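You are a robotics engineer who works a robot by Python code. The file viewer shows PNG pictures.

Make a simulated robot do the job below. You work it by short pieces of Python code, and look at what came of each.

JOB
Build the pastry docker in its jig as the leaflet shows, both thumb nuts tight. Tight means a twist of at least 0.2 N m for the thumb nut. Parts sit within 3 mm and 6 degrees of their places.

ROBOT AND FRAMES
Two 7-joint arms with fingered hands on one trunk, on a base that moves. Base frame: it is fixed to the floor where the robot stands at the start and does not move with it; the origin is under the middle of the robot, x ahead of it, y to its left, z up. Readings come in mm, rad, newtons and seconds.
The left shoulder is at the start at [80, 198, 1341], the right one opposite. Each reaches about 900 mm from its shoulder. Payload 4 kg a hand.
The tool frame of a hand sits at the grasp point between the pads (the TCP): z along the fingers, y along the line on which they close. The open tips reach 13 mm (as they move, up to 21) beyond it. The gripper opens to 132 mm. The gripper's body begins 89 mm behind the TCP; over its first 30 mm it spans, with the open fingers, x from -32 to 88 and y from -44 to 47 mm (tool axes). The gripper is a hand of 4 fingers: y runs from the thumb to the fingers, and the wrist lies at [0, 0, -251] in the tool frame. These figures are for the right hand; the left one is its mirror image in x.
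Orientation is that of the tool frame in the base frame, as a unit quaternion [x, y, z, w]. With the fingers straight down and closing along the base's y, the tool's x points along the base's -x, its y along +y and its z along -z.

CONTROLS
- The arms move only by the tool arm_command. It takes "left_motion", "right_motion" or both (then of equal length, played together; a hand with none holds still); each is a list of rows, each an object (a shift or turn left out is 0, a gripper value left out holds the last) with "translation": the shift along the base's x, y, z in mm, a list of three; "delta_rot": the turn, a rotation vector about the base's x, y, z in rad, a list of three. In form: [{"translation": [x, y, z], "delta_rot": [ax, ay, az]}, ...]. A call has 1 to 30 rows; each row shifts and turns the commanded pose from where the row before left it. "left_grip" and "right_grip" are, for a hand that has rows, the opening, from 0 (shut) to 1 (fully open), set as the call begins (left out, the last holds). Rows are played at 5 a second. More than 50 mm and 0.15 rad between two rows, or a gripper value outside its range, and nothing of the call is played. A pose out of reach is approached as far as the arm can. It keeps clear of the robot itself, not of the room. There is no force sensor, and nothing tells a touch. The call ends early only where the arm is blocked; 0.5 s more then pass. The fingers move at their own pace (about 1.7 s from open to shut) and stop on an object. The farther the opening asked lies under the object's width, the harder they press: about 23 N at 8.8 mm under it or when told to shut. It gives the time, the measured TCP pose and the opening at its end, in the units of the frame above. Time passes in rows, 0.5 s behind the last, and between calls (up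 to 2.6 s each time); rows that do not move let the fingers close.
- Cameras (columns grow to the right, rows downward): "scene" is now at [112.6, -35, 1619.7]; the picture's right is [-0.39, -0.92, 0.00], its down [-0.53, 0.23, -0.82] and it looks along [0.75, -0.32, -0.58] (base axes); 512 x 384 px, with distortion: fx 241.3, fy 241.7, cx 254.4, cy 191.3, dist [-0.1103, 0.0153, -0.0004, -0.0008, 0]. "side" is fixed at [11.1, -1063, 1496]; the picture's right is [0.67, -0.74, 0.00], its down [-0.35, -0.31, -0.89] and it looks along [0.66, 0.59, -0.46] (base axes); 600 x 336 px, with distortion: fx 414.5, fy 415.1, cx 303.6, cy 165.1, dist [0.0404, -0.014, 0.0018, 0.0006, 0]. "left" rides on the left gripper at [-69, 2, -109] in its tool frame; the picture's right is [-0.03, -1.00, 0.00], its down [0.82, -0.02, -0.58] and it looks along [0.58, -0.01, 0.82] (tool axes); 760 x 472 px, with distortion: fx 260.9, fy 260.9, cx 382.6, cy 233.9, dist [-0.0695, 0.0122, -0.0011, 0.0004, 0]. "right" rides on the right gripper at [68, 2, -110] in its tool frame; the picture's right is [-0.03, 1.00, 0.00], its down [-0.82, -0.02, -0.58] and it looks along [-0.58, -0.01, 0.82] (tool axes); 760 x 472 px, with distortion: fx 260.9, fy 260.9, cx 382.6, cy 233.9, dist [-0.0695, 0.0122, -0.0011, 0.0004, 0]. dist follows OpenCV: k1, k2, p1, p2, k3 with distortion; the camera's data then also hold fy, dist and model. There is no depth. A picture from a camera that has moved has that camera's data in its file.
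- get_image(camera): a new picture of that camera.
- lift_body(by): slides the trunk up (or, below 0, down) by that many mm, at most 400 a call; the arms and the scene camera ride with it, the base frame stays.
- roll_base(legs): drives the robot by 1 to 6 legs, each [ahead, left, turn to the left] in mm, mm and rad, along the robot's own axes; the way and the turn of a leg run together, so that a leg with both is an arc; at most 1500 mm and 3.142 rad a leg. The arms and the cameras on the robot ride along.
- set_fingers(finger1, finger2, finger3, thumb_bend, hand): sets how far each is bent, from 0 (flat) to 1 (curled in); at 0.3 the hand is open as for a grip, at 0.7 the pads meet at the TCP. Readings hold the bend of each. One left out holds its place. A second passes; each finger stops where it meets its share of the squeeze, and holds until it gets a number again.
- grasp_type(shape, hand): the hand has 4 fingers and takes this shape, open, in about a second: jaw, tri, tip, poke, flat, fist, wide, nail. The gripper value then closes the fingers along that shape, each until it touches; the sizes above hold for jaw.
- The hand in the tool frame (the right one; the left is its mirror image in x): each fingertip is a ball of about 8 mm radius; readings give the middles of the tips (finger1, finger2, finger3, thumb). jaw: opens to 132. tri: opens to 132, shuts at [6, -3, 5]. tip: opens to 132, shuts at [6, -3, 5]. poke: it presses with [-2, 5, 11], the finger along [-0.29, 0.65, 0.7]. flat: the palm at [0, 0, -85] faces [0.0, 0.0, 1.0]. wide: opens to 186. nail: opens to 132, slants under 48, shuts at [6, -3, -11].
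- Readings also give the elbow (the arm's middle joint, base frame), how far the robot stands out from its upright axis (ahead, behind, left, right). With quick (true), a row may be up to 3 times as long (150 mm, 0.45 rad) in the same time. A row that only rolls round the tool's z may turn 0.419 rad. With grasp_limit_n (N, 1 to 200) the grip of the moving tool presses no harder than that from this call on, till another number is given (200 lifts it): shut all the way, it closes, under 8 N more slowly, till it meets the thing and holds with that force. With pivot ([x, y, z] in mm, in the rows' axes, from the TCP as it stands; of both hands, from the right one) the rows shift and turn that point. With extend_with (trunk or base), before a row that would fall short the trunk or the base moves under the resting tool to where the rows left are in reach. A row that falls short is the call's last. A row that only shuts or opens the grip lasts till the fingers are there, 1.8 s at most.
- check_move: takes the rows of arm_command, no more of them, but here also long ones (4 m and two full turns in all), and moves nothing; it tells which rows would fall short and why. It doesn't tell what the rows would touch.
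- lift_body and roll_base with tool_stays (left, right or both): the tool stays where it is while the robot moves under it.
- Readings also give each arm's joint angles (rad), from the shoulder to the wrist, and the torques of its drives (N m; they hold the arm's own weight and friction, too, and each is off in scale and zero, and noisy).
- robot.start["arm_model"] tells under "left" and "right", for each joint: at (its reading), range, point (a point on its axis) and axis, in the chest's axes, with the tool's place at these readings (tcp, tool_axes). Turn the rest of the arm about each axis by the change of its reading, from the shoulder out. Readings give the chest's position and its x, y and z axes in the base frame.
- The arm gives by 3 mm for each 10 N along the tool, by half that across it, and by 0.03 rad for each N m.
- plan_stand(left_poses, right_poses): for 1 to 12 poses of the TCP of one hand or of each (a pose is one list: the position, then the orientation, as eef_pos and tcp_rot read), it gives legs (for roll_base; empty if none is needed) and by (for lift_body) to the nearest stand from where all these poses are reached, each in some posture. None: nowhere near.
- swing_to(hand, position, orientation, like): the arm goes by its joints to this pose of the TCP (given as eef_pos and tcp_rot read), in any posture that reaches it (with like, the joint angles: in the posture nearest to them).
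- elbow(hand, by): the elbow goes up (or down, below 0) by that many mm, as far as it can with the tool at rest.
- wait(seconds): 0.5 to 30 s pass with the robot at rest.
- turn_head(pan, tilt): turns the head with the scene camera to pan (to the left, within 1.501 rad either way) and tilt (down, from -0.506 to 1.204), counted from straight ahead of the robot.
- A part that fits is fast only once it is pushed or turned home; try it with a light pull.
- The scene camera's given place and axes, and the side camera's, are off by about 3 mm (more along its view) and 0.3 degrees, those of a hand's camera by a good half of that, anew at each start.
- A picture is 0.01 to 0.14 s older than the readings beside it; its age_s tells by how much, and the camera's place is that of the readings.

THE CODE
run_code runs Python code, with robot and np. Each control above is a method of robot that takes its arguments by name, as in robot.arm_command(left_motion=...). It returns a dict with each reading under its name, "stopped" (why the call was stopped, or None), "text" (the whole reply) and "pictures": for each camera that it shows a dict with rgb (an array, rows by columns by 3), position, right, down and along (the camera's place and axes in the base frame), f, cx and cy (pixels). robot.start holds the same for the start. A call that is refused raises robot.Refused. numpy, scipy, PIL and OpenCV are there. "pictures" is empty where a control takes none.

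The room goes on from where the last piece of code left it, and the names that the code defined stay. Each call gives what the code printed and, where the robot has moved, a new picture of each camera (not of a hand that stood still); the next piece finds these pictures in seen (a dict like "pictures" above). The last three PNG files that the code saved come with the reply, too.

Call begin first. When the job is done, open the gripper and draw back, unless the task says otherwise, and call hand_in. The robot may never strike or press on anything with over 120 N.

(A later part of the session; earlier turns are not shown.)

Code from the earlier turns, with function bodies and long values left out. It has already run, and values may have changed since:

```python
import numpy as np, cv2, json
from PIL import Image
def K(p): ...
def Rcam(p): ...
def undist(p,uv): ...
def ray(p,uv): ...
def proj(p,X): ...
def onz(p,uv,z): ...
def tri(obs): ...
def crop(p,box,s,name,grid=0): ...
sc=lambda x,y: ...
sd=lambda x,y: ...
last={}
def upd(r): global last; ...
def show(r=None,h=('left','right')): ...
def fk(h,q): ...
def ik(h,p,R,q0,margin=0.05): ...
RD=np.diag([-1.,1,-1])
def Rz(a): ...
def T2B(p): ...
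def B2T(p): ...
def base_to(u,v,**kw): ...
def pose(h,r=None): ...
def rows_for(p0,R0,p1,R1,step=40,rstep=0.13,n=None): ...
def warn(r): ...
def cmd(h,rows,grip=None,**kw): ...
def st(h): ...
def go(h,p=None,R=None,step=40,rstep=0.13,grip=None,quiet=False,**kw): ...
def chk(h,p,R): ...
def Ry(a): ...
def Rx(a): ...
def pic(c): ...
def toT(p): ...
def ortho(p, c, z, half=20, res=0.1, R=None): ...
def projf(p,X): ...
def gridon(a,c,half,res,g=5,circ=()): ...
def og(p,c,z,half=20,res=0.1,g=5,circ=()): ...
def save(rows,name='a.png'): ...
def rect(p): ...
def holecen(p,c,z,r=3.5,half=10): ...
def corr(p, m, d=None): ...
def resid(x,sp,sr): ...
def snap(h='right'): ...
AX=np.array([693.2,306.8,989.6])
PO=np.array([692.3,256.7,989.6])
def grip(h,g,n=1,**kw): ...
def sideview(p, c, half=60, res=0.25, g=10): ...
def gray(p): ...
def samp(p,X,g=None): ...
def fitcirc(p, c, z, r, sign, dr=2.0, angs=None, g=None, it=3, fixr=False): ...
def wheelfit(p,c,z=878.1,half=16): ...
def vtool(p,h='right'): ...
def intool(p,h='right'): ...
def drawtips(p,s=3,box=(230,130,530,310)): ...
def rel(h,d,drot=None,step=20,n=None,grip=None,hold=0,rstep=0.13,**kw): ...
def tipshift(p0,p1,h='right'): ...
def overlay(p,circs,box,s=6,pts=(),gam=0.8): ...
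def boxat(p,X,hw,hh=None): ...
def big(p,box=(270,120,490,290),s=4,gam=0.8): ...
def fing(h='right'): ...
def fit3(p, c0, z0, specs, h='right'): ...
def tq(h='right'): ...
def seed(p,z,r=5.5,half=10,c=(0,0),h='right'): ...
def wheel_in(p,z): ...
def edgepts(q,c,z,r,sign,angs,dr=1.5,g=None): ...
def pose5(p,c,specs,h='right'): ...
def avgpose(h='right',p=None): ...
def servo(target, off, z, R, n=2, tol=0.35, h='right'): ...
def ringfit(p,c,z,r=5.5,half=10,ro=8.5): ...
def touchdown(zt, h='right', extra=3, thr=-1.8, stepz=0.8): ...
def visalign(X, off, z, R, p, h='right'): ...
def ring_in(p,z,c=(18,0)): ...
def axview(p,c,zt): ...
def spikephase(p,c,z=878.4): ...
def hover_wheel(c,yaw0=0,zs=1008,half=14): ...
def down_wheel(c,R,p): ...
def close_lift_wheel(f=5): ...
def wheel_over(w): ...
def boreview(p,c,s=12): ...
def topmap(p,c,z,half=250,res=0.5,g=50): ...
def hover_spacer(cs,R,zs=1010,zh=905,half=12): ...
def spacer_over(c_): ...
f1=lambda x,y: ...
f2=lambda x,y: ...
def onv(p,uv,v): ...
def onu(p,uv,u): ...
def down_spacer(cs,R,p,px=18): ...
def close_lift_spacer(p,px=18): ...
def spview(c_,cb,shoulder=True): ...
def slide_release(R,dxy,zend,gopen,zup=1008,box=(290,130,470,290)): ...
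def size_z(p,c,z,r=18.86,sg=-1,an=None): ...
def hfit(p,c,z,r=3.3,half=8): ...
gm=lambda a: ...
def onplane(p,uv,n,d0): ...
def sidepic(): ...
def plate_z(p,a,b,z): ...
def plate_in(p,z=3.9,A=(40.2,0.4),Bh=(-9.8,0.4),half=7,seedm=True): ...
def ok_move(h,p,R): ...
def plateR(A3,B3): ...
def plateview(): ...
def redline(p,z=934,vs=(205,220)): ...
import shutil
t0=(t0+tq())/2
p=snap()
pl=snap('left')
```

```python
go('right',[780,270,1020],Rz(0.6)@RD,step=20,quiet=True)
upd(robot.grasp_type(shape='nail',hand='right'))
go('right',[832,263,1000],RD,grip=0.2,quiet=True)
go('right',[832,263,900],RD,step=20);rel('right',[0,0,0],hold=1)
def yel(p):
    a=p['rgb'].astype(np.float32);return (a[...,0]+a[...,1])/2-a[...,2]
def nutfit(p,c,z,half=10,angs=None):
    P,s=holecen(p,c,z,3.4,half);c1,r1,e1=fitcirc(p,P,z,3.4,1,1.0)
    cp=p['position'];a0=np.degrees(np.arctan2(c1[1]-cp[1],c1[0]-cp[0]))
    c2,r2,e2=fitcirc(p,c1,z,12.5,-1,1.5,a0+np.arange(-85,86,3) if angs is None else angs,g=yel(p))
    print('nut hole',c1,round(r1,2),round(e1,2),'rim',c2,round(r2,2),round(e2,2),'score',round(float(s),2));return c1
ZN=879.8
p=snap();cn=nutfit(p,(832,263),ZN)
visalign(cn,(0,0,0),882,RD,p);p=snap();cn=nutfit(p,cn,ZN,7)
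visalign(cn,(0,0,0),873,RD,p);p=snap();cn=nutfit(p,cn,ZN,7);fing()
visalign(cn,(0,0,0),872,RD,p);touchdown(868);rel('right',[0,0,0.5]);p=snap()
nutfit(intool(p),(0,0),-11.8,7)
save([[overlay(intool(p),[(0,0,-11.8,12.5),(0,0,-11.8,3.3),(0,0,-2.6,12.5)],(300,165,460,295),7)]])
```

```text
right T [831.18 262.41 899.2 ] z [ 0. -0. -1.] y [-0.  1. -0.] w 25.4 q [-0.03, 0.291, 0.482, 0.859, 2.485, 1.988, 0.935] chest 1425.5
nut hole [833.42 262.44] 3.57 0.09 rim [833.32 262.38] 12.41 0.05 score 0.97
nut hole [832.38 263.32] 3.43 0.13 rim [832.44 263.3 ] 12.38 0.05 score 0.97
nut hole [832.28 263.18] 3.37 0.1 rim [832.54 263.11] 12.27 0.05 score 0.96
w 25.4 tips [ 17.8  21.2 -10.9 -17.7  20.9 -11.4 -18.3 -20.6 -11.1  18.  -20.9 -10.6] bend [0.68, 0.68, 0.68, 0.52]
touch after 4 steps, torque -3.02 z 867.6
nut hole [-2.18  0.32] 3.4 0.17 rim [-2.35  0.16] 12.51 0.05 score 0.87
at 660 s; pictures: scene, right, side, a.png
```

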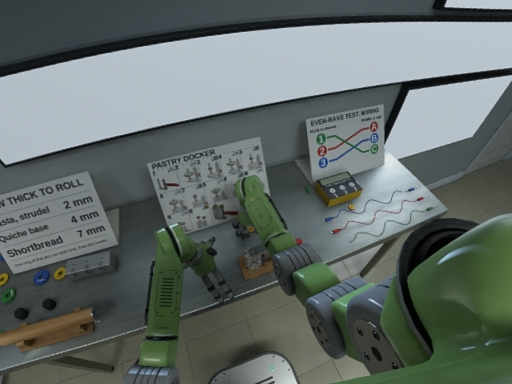

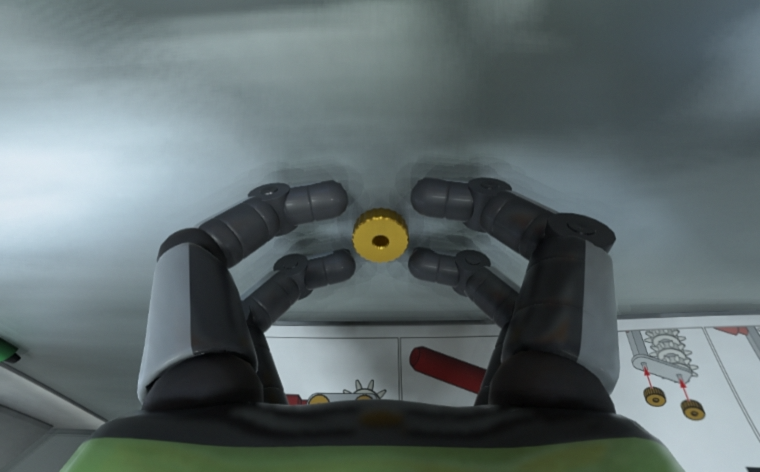

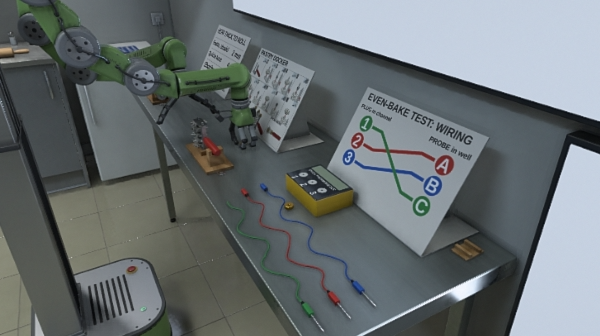

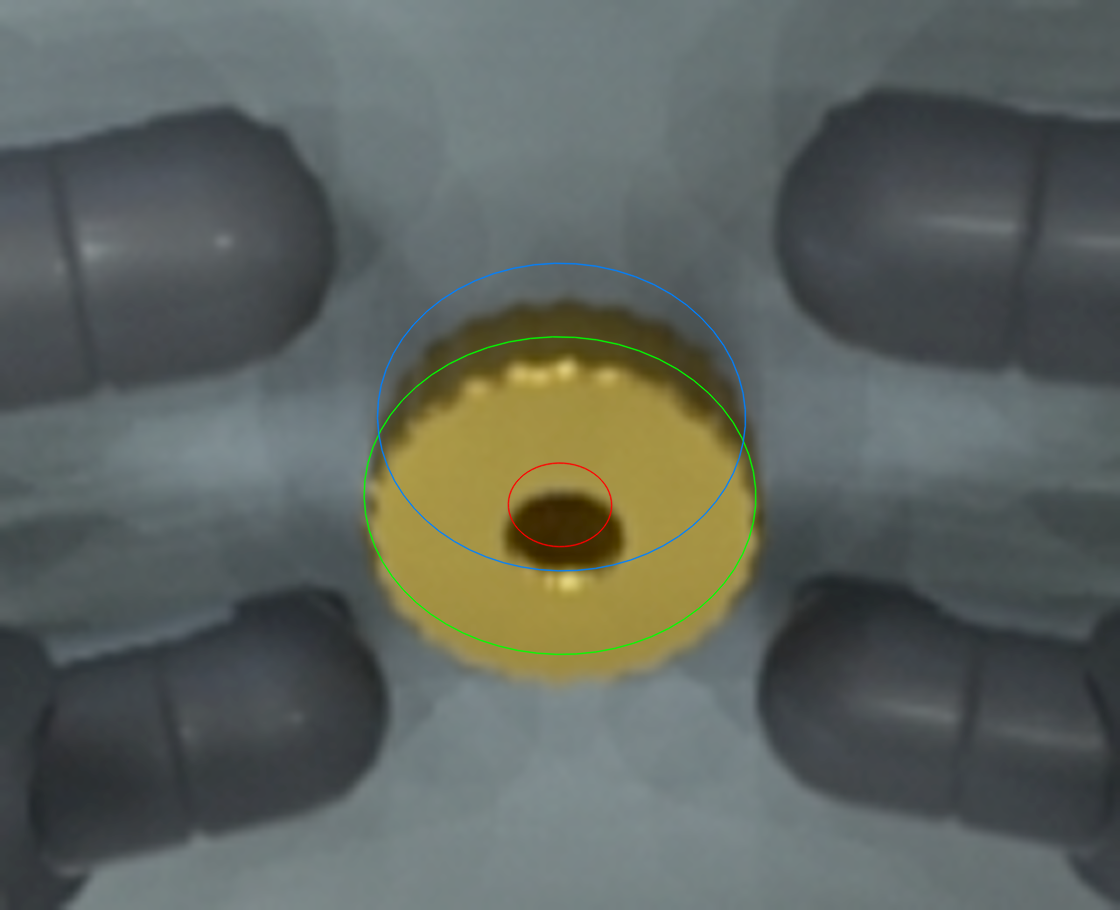

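```python
def nut_in(p,z,c=(0,0),angs=None,half=6):
    q=intool(p);g=yel(p);P,s=holecen(q,c,z,3.4,half)
    an=np.r_[np.arange(80,101,2),np.arange(165,196,2),np.arange(260,281,2)] if angs is None else angs
    c1,r1,e1=fitcirc(q,P,z,3.4,1,1.0);c2,r2,e2=fitcirc(q,c1,z,12.45,-1,1.5,an,g=g)
    k=12.45/r2;cp=q['position'];X=np.r_[cp[:2]+(c2-cp[:2])*k,cp[2]+(z-cp[2])*k]
    print('nut at z',z,'hole',c1,round(r1,2),'rim',c2,round(r2,2),round(e2,2),'-> by size',X);return c2
for k in range(2):
    c_=nut_in(snap(),-11.8)
    if np.abs(c_).max()<0.5: break
    rel('right',[0,0,1.5]);rel('right',RD@np.r_[c_,0],hold=1);rel('right',[0,0,-1.5],hold=1)
p=snap();nut_in(p,-11.8)
grip('right',0.0,n=1,grasp_limit_n=12);upd(robot.wait(seconds=2.5));pa=snap();fing();nut_in(pa,-11.8)
rel('right',[0,0,7],step=3,hold=2);pb=snap();fing();nut_in(pb,-11.8)
upd(robot.wait(seconds=3));pc=snap();nut_in(pc,-11.8)
BN=(325,175,435,285)
save([[big(p,BN,6),big(pa,BN,6),big(pc,BN,6)]])
```

```text
nut at z -11.8 hole [-2.16  0.29] 3.41 rim [-2.33  0.17] 12.53 0.05 -> by size [ -1.89   0.19 -12.4 ]
nut at z -11.8 hole [ 0.42 -0.49] 3.45 rim [ 0.28 -0.6 ] 12.52 0.05 -> by size [  0.64  -0.58 -12.29]
nut at z -11.8 hole [0.73 0.16] 3.42 rim [0.59 0.1 ] 12.53 0.05 -> by size [  1.03   0.12 -12.42]
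w 0.0 tips [ 18.3   3.3 -10.9 -18.1   4.9  -9.7 -17.9  -5.6 -10.   17.3  -5.7 -11.9] bend [0.77, 0.76, 0.75, 0.86]
nut at z -11.8 hole [-1.5 -0.8] 3.3 rim [-1.48 -0.92] 12.6 0.05 -> by size [ -0.66  -0.87 -12.91]
w 0.0 tips [ 18.3   3.3 -10.9 -18.1   4.9  -9.7 -17.9  -5.6 -10.   17.3  -5.7 -11.9] bend [0.77, 0.76, 0.75, 0.86]
nut at z -11.8 hole [-1.49 -0.8 ] 3.31 rim [-1.41 -0.94] 12.64 0.05 -> by size [ -0.35  -0.88 -13.24]
nut at z -11.8 hole [-1.49 -0.81] 3.3 rim [-1.41 -0.92] 12.64 0.05 -> by size [ -0.34  -0.85 -13.24]
at 671 s; pictures: scene, right, side, a.png
```

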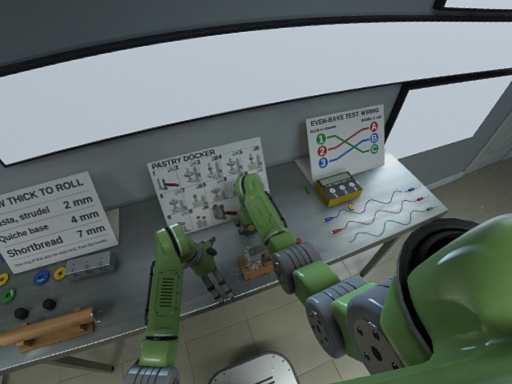

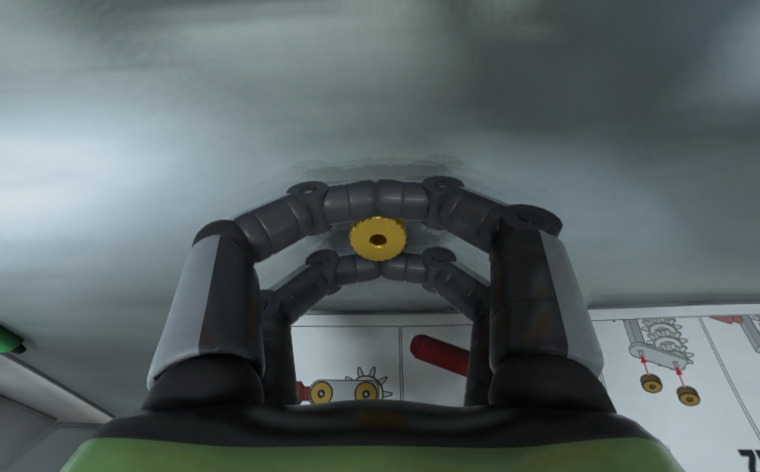

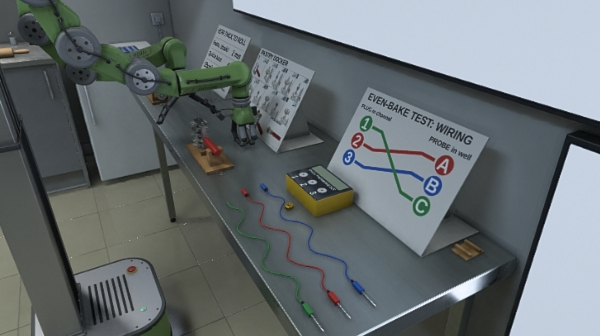

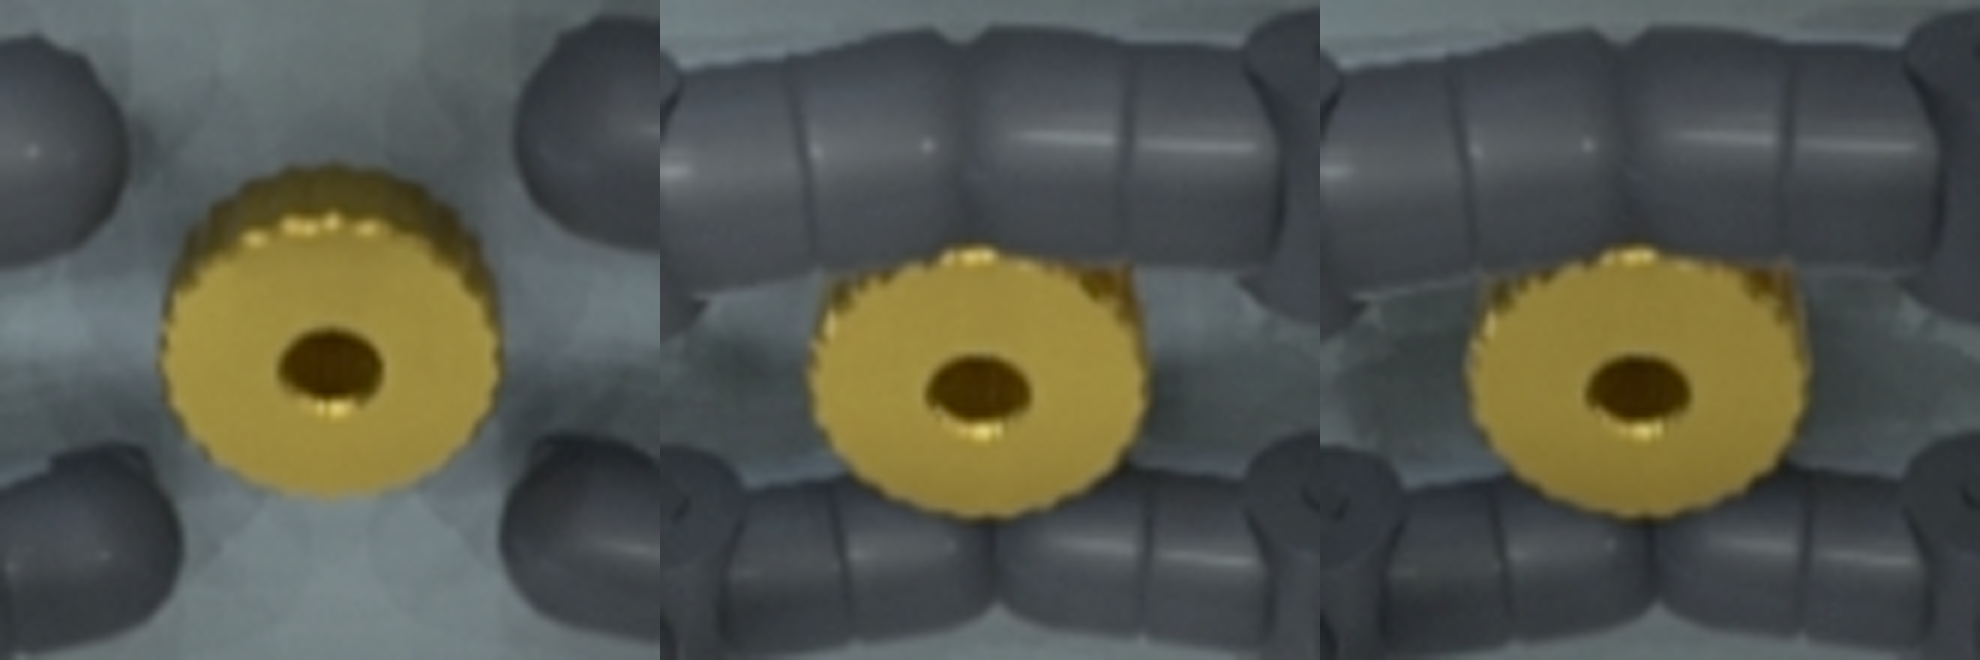

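```python
rel('right',[0,0,135],step=15,hold=1);p=snap();nut_in(p,-13.1)
RM=Rz(-np.pi/2)@RD
go('right',[760,257,1010],RM,step=15,rstep=0.12,quiet=True)
go('right',[692,280,1003],RM,step=12);rel('right',[0,0,0],hold=1);p=snap();c_=nut_in(p,-13.1)
save([[big(p,(290,60,470,300),4),cv2.resize(np.vstack([og(p,AX,990,9,0.04,g=2,circ=[(692,306.5,2.1)]),og(p,PO,990,9,0.04,g=2,circ=[(691.3,256.5,2.1)])]),(480,960))]])
```

```text
nut at z -13.1 hole [-0.59 -0.69] 3.28 rim [-0.69 -0.88] 12.31 0.05 -> by size [ -1.49  -0.93 -12.03]
right T [ 691.26  280.53 1002.4 ] z [ 0.  0. -1.] y [ 1.   -0.01  0.  ] w 0.0 q [-0.082, -0.367, 0.997, 1.367, 2.032, 2.653, 2.11] chest 1432.6
nut at z -13.1 hole [-0.73 -0.56] 3.48 rim [-1.03 -0.7 ] 11.92 0.04 -> by size [-4.1  -0.88 -8.99]
at 680 s; pictures: scene, right, side, a.png
```

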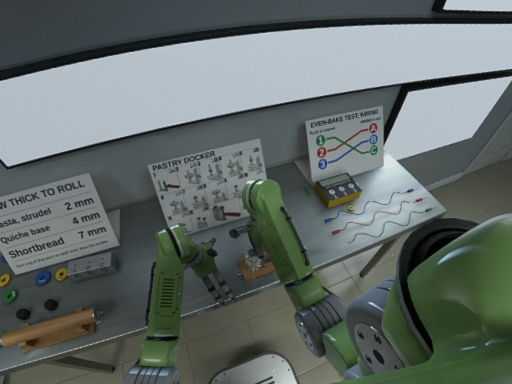

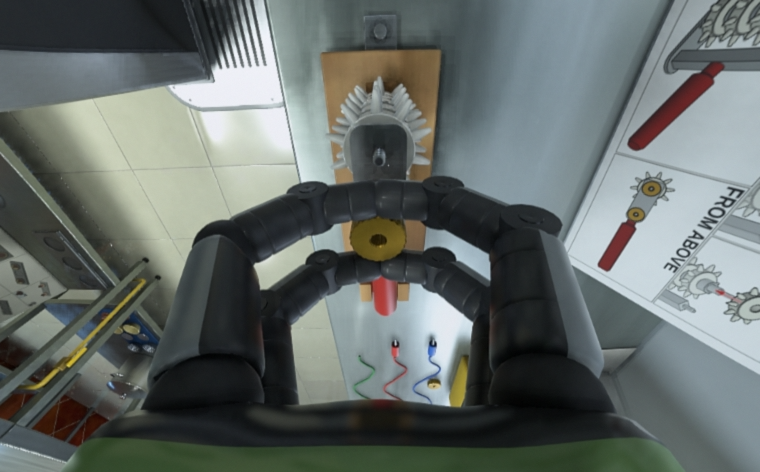

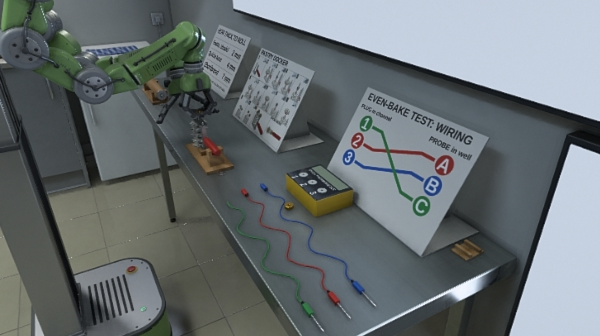

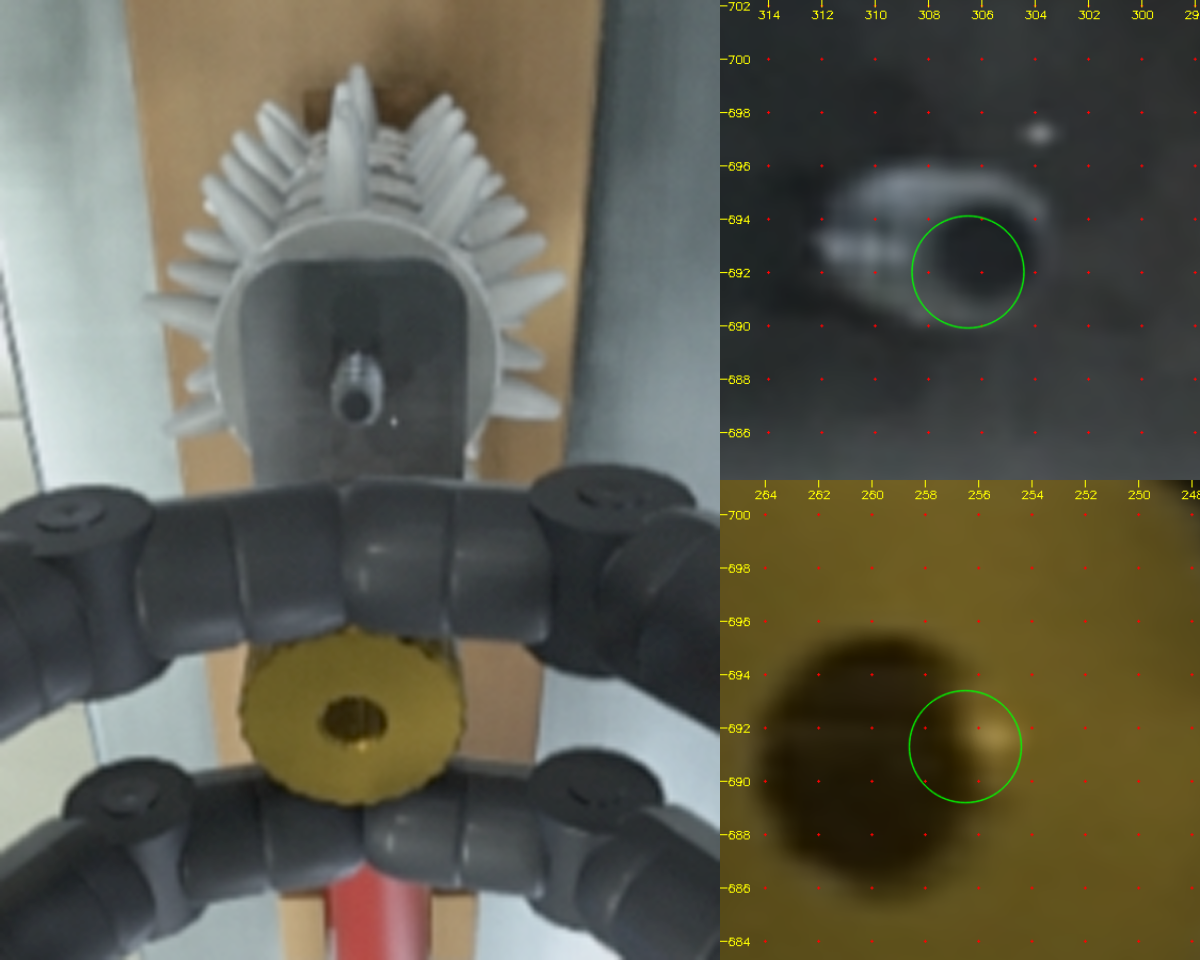

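```python
NT=np.array([-0.85,-0.7,-12.7]);NB=NT+[0,0,9]
DS=np.array([0.65,50.0])
def studfit(p,c,z=989.8):
    best=None
    for sg in (1,-1):
        a=cv2.cvtColor(ortho(p,c,z,7,0.1),cv2.COLOR_RGB2GRAY).astype(np.float32);n=a.shape[0]
        k=28;yy,xx=np.mgrid[-k:k+1,-k:k+1];rr=np.hypot(xx,yy)*0.1;t=sg*np.clip((rr-2.0)/0.6+0.5,0,1).astype(np.float32)
        cc=cv2.matchTemplate(a,t,cv2.TM_CCOEFF_NORMED,mask=(rr<2.85).astype(np.float32));b,a_=np.unravel_index(np.nanargmax(cc),cc.shape)
        r=(float(cc[b,a_]),np.array([c[0]+((n-1)/2-(b+k))*0.1,c[1]+((n-1)/2-(a_+k))*0.1]))
        if best is None or r[0]>best[0]: best=r
    return best[1],round(best[0],2)
def nut_vs(target_post=True):
    p=snap();tp,tR=vtool(p);N=tp+tR@NB
    if target_post: s,sc_=studfit(p,(692.3,306.3));T=s-DS
    else: s,sc_=studfit(p,(691.6,256.3));T=s+DS
    print('landmark',s,sc_,'nut bottom',N,'offset to go',T-N[:2],'axis',tR[:,2].round(3));return p,s,T-N[:2],N
p,s,d,N=nut_vs()
rel('right',[d[0],d[1],0],step=6,hold=1);p,s,d,N=nut_vs()
rel('right',[d[0],d[1],993.5-N[2]],step=3,hold=1);p,s,d,N=nut_vs()
rel('right',[d[0]*0.8,d[1]*0.8,0],hold=1);p,s,d,N=nut_vs();nut_in(p,-12.7)
pl=snap('left')
save([[big(p,(300,60,460,280),3),cv2.resize(og(p,s,989.8,7,0.04,g=2,circ=[(*s,2.0)]),(660,660)),cv2.resize(sideview(pl,(692,257,990),30,0.08,5),(660,660))]])
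```

```text
landmark [692.65 305.75] 0.85 nut bottom [ 691.85  278.98 1006.3 ] offset to go [  0.15 -23.23] axis [ 0.  0. -1.]
landmark [691.95 306.35] 0.83 nut bottom [ 690.61  254.9  1006.58] offset to go [0.69 1.45] axis [-0.  0. -1.]
landmark [692.45 305.75] 0.77 nut bottom [692.14 256.65 994.47] offset to go [-0.34 -0.9 ] axis [-0.  0. -1.]
landmark [692.35 304.85] 0.72 nut bottom [690.67 255.24 995.29] offset to go [ 1.03 -0.39] axis [ 0.  0. -1.]
nut at z -12.7 hole [-0.91 -0.66] 3.36 rim [-1.32 -0.68] 11.97 0.05 -> by size [-4.1  -0.84 -8.98]
at 683 s; pictures: scene, right, side, a.png
```

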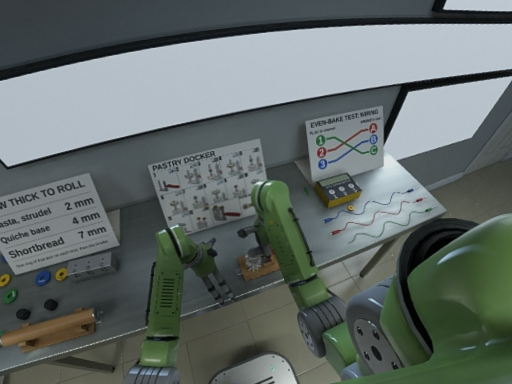

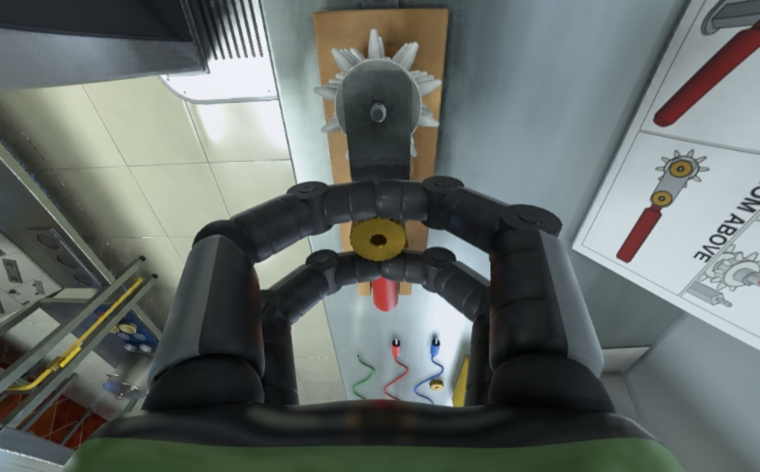

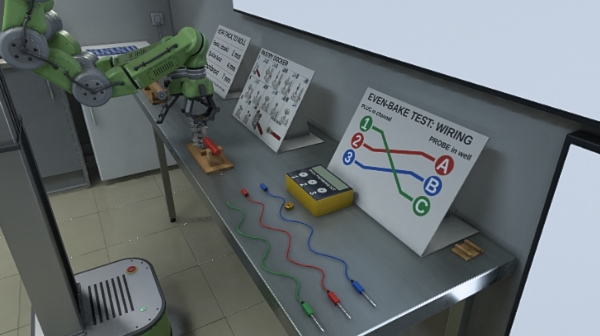

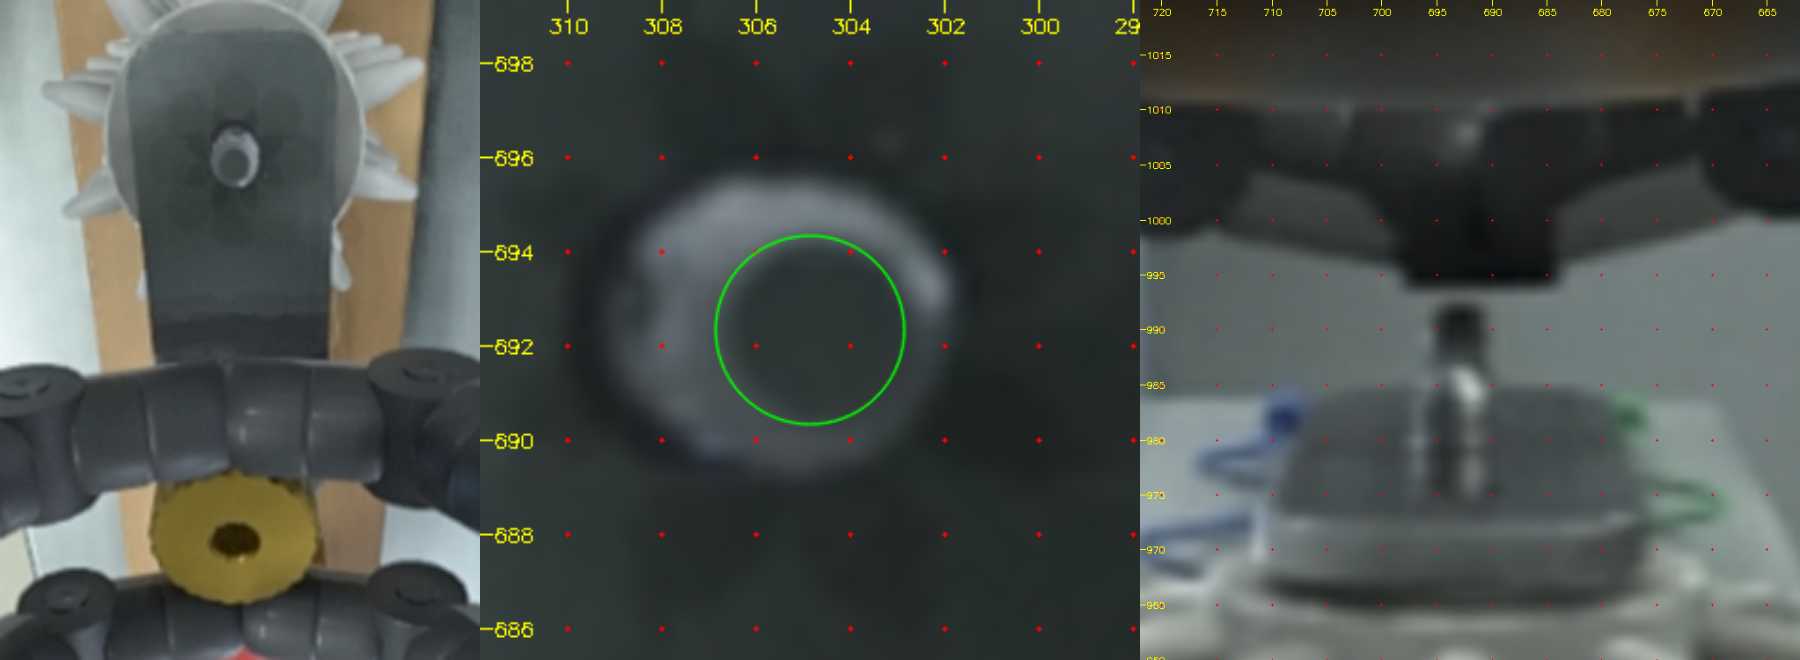

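```python
upd(robot.wait(seconds=1));p,s,d,N=nut_vs()
for k in range(8):
    if np.linalg.norm(d)<0.35: break
    rel('right',[d[0]*0.7,d[1]*0.7,0],hold=2);p,s,d,N=nut_vs()
print(last['chest position'],last['right_joint angles'])
```

```text
landmark [691.95 306.85] 0.77 nut bottom [690.83 256.9  993.29] offset to go [ 0.47 -0.05] axis [ 0.  0. -1.]
landmark [691.95 306.75] 0.73 nut bottom [690.94 256.83 993.5 ] offset to go [ 0.36 -0.08] axis [ 0.  0. -1.]
landmark [692.35 306.85] 0.79 nut bottom [692.14 256.88 994.98] offset to go [-0.44 -0.03] axis [ 0.  0. -1.]
landmark [692.45 306.85] 0.73 nut bottom [692.01 257.04 995.08] offset to go [-0.21 -0.19] axis [ 0.  0. -1.]
[380.8, 352.0, 1432.6] [-0.019, -0.351, 0.941, 1.386, 2.077, 2.601, 2.089]
at 686 s; pictures: scene, side
```

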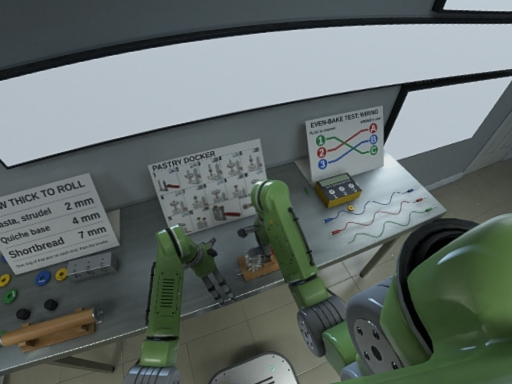

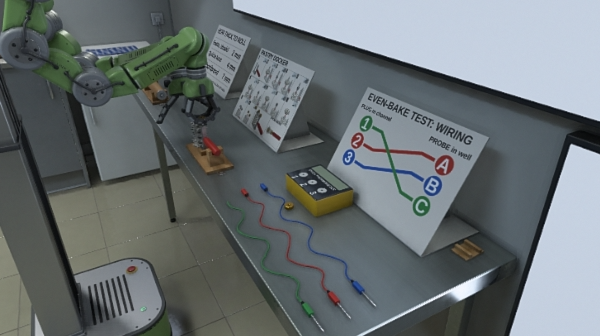

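```python
import inspect
p,s,off,N=nut_vs(True)
pl=snap('left')
st('right');fing()
print(tq())
a=sideview(pl,(691.6,256.3,1000),40,0.1,10)
b=big(p)
print(a.shape,b.shape)
Image.fromarray(a).save('a.png');Image.fromarray(b).save('b.png');Image.fromarray(pl['rgb']).save('c.png')
print(last.keys())
```

```text
landmark [692.45 306.85] 0.73 nut bottom [692.01 257.04 995.08] offset to go [-0.21 -0.19] axis [ 0.  0. -1.]
right T [693.11 256.23 991.  ] z [ 0.  0. -1.] y [ 1. -0.  0.] w 0.0 q [-0.019, -0.351, 0.941, 1.386, 2.077, 2.601, 2.089] chest 1432.6
w 0.0 tips [ 18.3   3.3 -10.9 -18.1   4.9  -9.7 -17.9  -5.6 -10.   17.3  -5.7 -11.9] bend [0.77, 0.76, 0.75, 0.86]
[ 0.3   6.92 12.05  5.19 -0.09 -0.08  0.06]
(800, 800, 3) (680, 880, 3)
dict_keys(['stopped', 'text', 't', 'left_eef_pos', 'left_tcp_rot', 'left_grip_width', 'left_shape', 'left_bend', 'left_fingertips', 'left_joint angles', 'left_joint torques', 'left_elbow', 'right_eef_pos', 'right_tcp_rot', 'right_grip_width', 'right_shape', 'right_bend', 'right_fingertips', 'right_joint angles', 'right_joint torques', 'right_elbow', "right joints allow a turn about the tool's z of", 'trunk travel left (down, up)', 'robot x, y, heading', 'stands out', 'chest position', 'chest axes', 'head pan, tilt', 'pictures'])
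at 686 s; pictures: a.png, b.png, c.png
```

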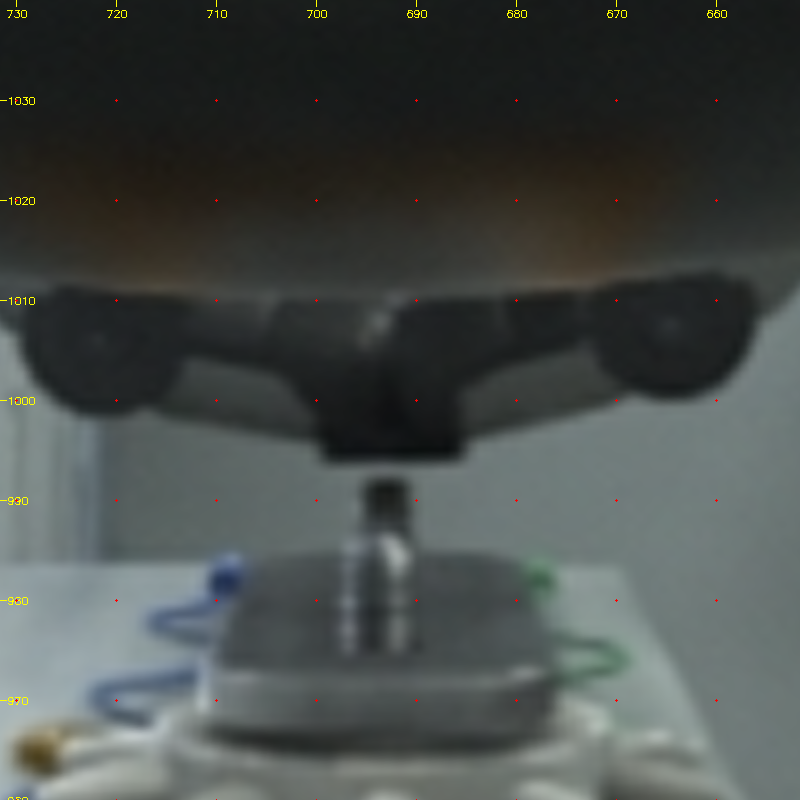

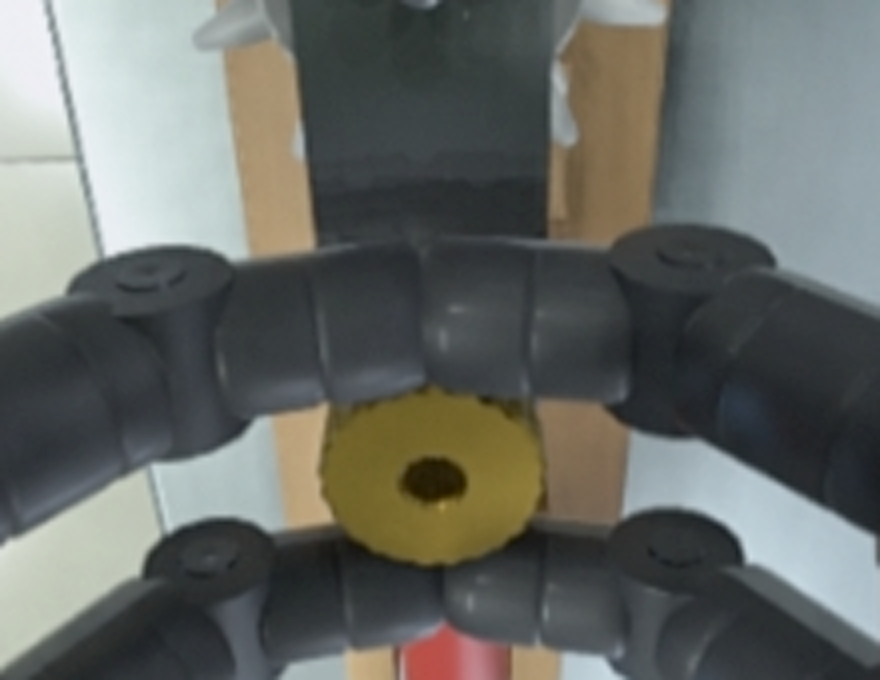

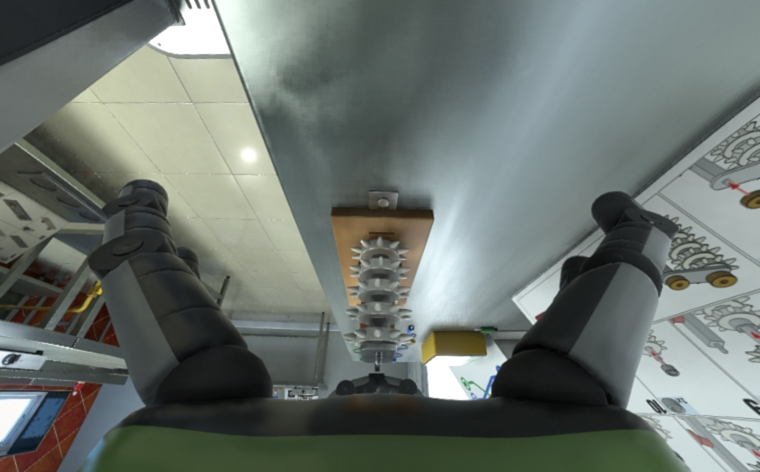

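```python
rel('right',[-0.2,-0.2,-2],hold=1)
t0=tq();rel('right',[0,0,-0.3]);t0=(t0+tq())/2
for k in range(9):
    rel('right',[0,0,-0.8]);d=(tq()-t0)
    tp,_=avgpose()
    print(k,tp.round(1),d.round(2),round(d[1:4].sum(),2))
    if d[1:4].sum()<-1.8: break
p,s,off,N=nut_vs(True);fing()
pl=snap('left')
a=sideview(pl,(691.6,256.3,1000),40,0.1,10)
b=big(p)
Image.fromarray(a).save('a.png');Image.fromarray(b).save('b.png')
```

```text
0 [693.3 255.  986.6] [-0.35  0.09 -0.04 -0.1  -0.06  0.1   0.07] -0.05
1 [691.6 257.2 986.4] [-0.47 -0.36  0.32 -0.54 -0.08  0.36 -0.02] -0.58
2 [692.  256.2 985.1] [-0.09 -0.25 -0.25  0.16 -0.05  0.11  0.03] -0.34
3 [692.2 256.3 985.1] [-0.88 -0.56 -0.06 -0.27  0.11  0.19  0.  ] -0.89
4 [692.3 256.7 985.2] [-0.14 -0.54 -0.27 -0.65  0.06  0.22  0.06] -1.46
5 [691.2 256.2 984.6] [-0.8  -0.87 -0.08 -0.38  0.12  0.32 -0.02] -1.33
6 [691.8 256.5 982.8] [-0.15 -0.86 -1.04 -0.92  0.03  0.25  0.07] -2.82
landmark [691.45 306.55] 0.75 nut bottom [690.95 255.91 986.48] offset to go [-0.15  0.64] axis [ 0.  0. -1.]
w 0.0 tips [ 18.3   3.3 -10.9 -18.1   4.9  -9.7 -17.9  -5.6 -10.   18.6  -5.8 -10.4] bend [0.77, 0.75, 0.75, 0.86]
at 691 s; pictures: scene, right, side, a.png, b.png
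```

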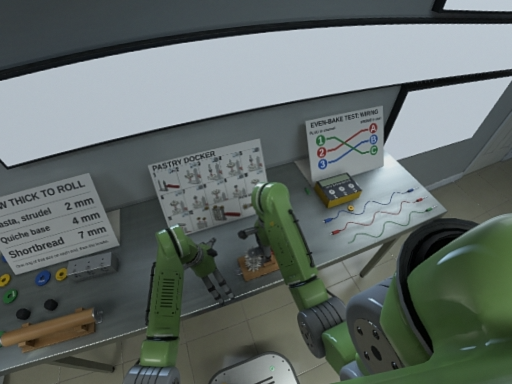

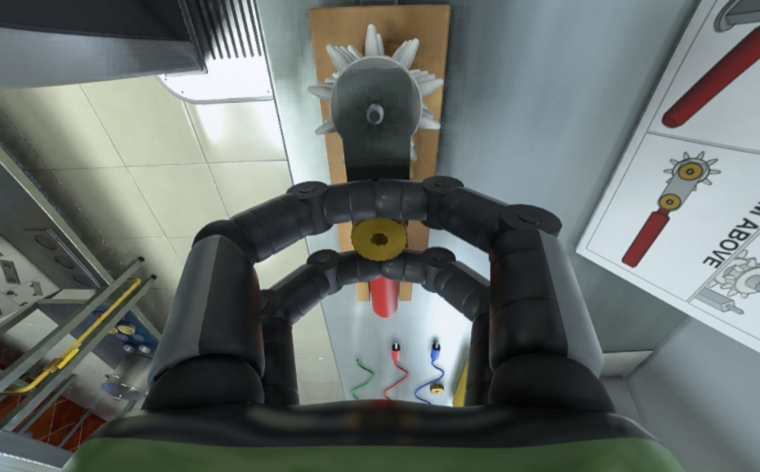

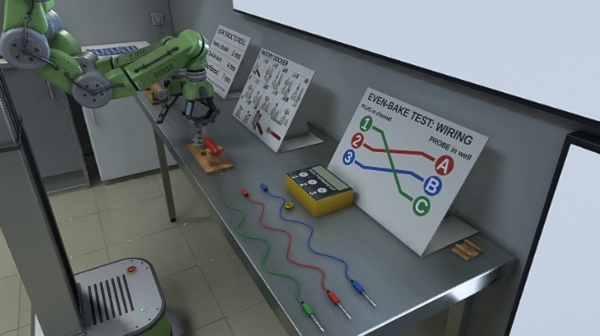

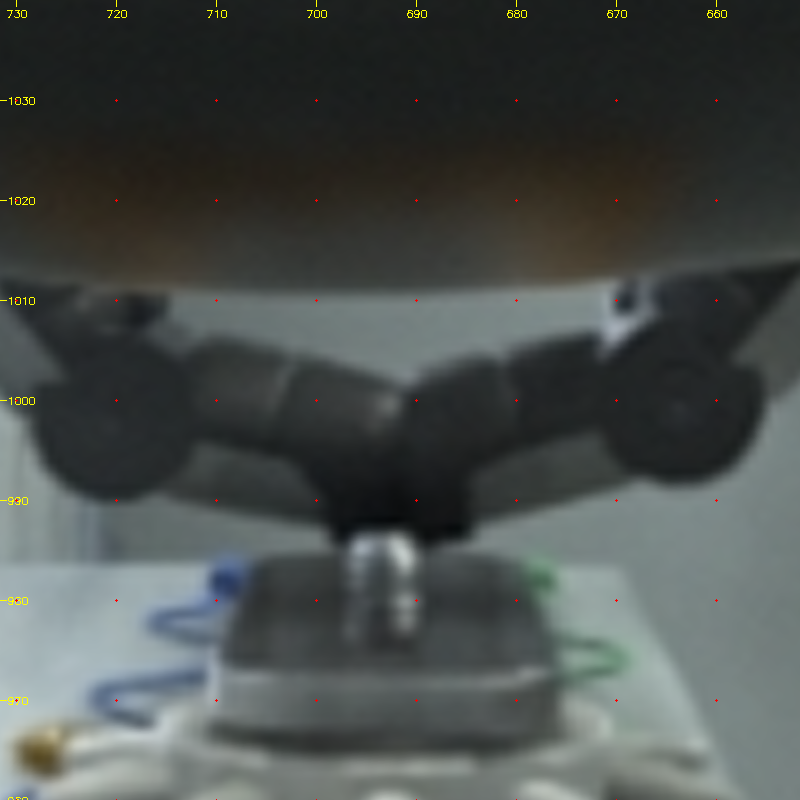

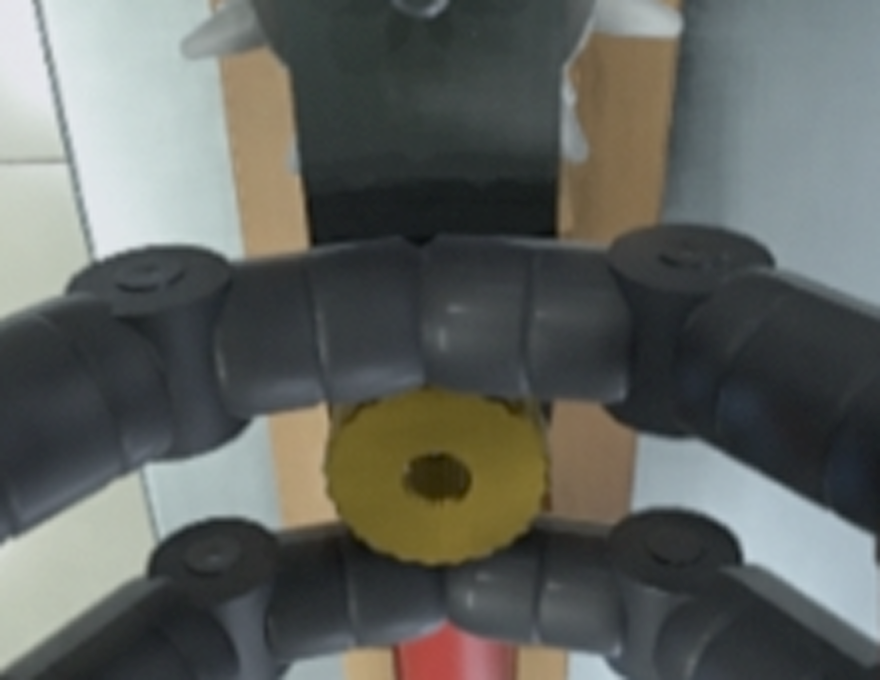

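```python
c=nut_in(p,-12.7);print(c)
print(last["right joints allow a turn about the tool's z of"])
def turn(ang,dz=0,piv=None,rstep=0.14,hold=0,**kw):
    # ang>0 = clockwise from above
    tp,tR=pose('right')
    k={} if piv is None else {'pivot':T2B(tR@np.r_[piv[:2],0]).tolist()}
    return rel('right',[0,0,dz],[0,0,-ang],rstep=rstep,hold=hold,**k,**kw)
NP=np.array([-0.85,-0.3])
T0=t0.copy()
for k in range(2):
    turn(-0.8,0.2,NP)
    tp,tR=avgpose();print(k,tp.round(1),(tp+tR@np.r_[NP,0]).round(1),'q7',last['right_joint angles'][6],(tq()-T0).round(2))
p=snap();pl=snap('left');nut_in(p,-12.7);fing()
a=sideview(pl,(691.6,256.3,1000),40,0.1,10)
b=big(p)
Image.fromarray(a).save('a.png');Image.fromarray(b).save('b.png')
```

```text
nut at z -12.7 hole [-0.59 -0.07] 3.44 rim [-1.33 -0.16] 11.88 0.05 -> by size [-4.71 -0.33 -8.18]
[-1.33 -0.16]
[1.047, -5.411]
0 [691.9 257.1 983.4] [692.3 256.3 983.4] q7 1.398 [-0.58 -0.34  0.   -0.03 -0.12  0.34  0.04]
1 [691.2 257.1 983.5] [692.1 256.8 983.5] q7 0.651 [-0.48 -2.   -0.16 -0.14 -0.2   0.01 -0.05]
nut at z -12.7 hole [-0.5   0.57] 3.73 rim [-0.5   0.63] 12.31 0.04 -> by size [ -1.29   0.59 -11.62]
w 0.0 tips [ 18.3   3.3 -10.9 -18.1   4.9  -9.7 -17.9  -5.6 -10.   18.6  -5.8 -10.4] bend [0.77, 0.75, 0.75, 0.86]
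at 694 s; pictures: scene, right, side, a.png, b.png
```

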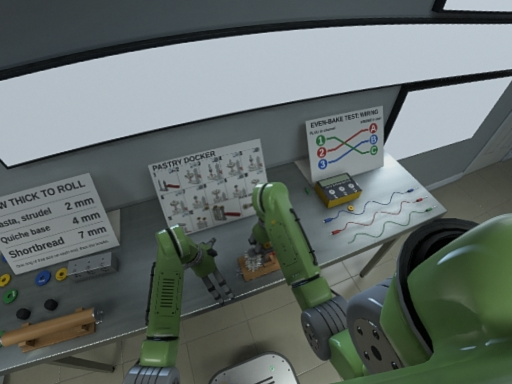

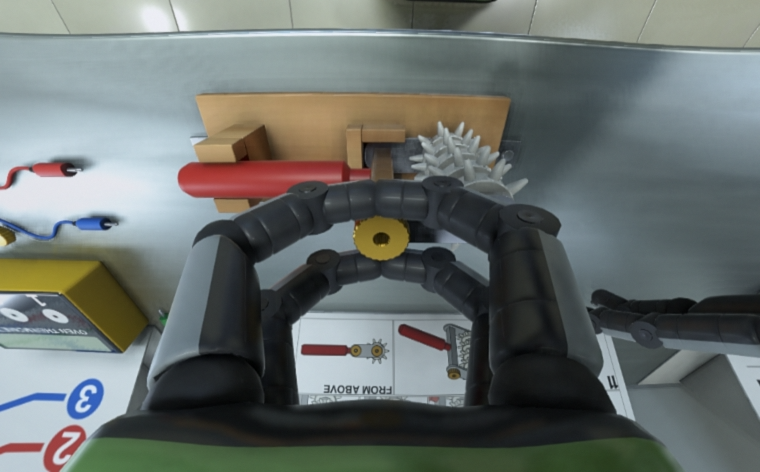

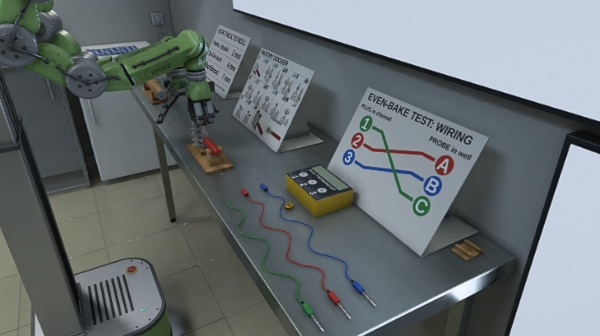

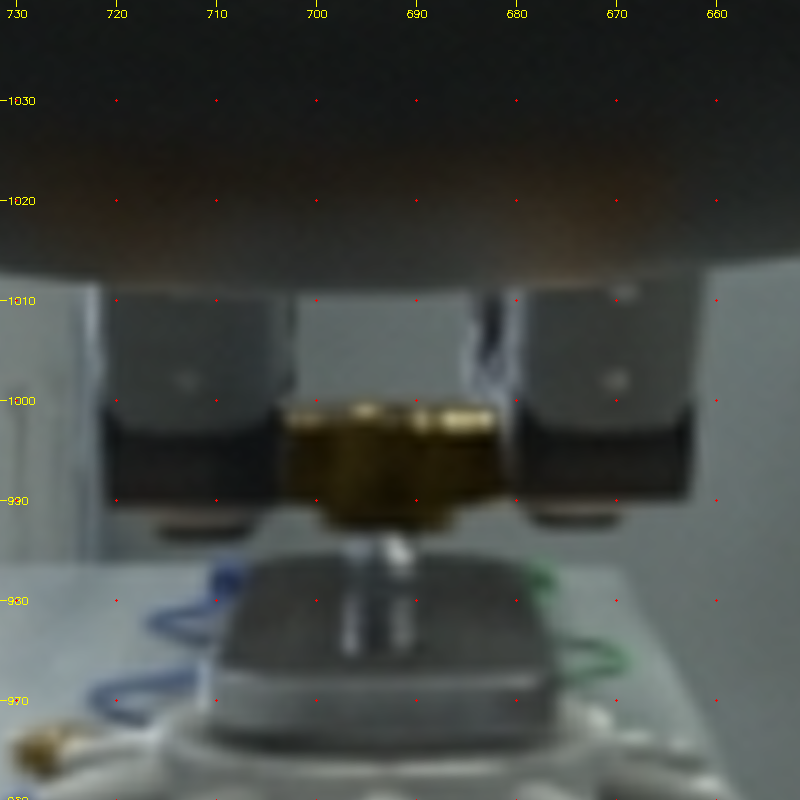

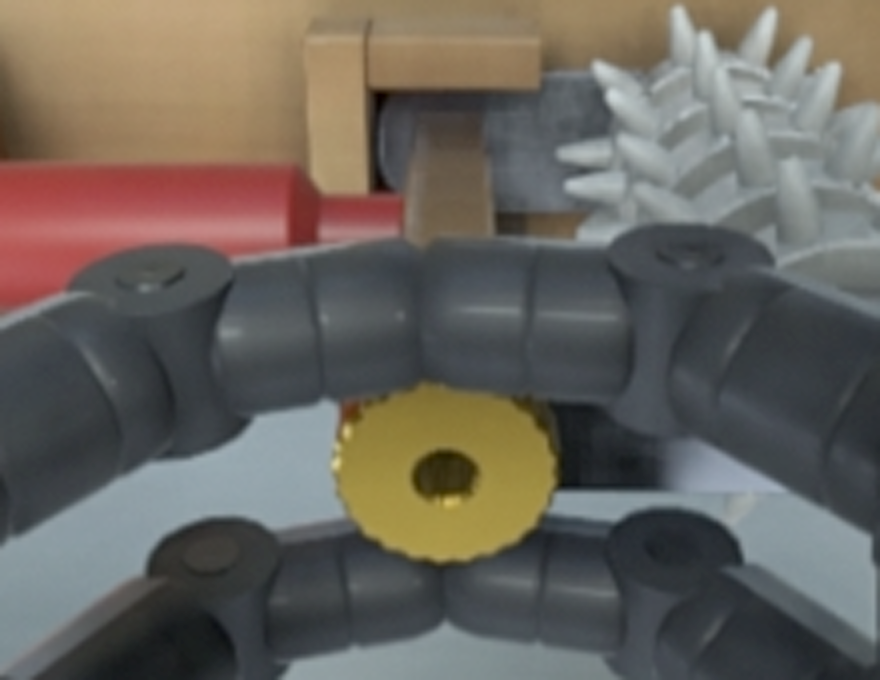

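```python
ims=[]
NP=np.array([-0.5,0.3])
for k in range(4):
    turn(-0.86,0.1,NP)
    p=snap();tp,tR=avgpose('right',p)
    q=intool(p);P,s=holecen(q,(0,0),-12.7,3.4,6);c1,r1,e1=fitcirc(q,P,-12.7,3.4,1,1.0)
    print(k,tp.round(1),'nut in tool',c1,'nutT',(tp+tR@np.r_[c1,0]).round(1),'q7',last['right_joint angles'][6],(tq()-T0).round(2))
    ims.append(np.hstack([big(p,(320,180,440,290),4),cv2.resize(sideview(snap('left'),(691.6,256.3,995),22,0.1,10),(440,440))]))
    if np.linalg.norm(c1)>2.5: break
save([ims[:2],ims[2:4]] if len(ims)==4 else [[i] for i in ims],'a.png');fing();st('right')
```

```text
0 [691.1 256.7 983.2] nut in tool [-0.31  0.93] nutT [690.6 257.5 983.2] q7 -0.141 [ 0.34 -1.71  1.19  0.68 -0.36 -0.12  0.  ]
1 [691.5 256.2 983.5] nut in tool [-0.37  0.18] nutT [691.3 256.5 983.5] q7 -0.958 [-0.39 -1.47  1.02  0.24 -0.18 -0.06  0.  ]
2 [692.9 255.  981.8] nut in tool [-0.6   0.39] nutT [692.1 255.  981.8] q7 -1.81 [-0.64 -0.92  1.42  0.39  0.15  0.08  0.05]
3 [691.9 257.4 982.1] nut in tool [-1.66  1.42] nutT [690.8 255.6 982.1] q7 -2.656 [-0.21 -0.97  2.61  1.05 -0.2   0.03 -0.03]
w 0.0 tips [ 18.3   3.3 -10.9 -18.3   4.8  -9.3 -17.5  -6.5  -9.   18.5  -5.2 -11.4] bend [0.77, 0.75, 0.75, 0.85]
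right T [692.01 257.35 982.9 ] z [ 0. -0. -1.] y [ 0.32 -0.95  0.  ] w 0.0 q [-0.019, -0.642, 1.538, 0.866, 2.368, 2.194, -2.656] chest 1423.2
at 702 s; pictures: scene, right, side, a.png
```

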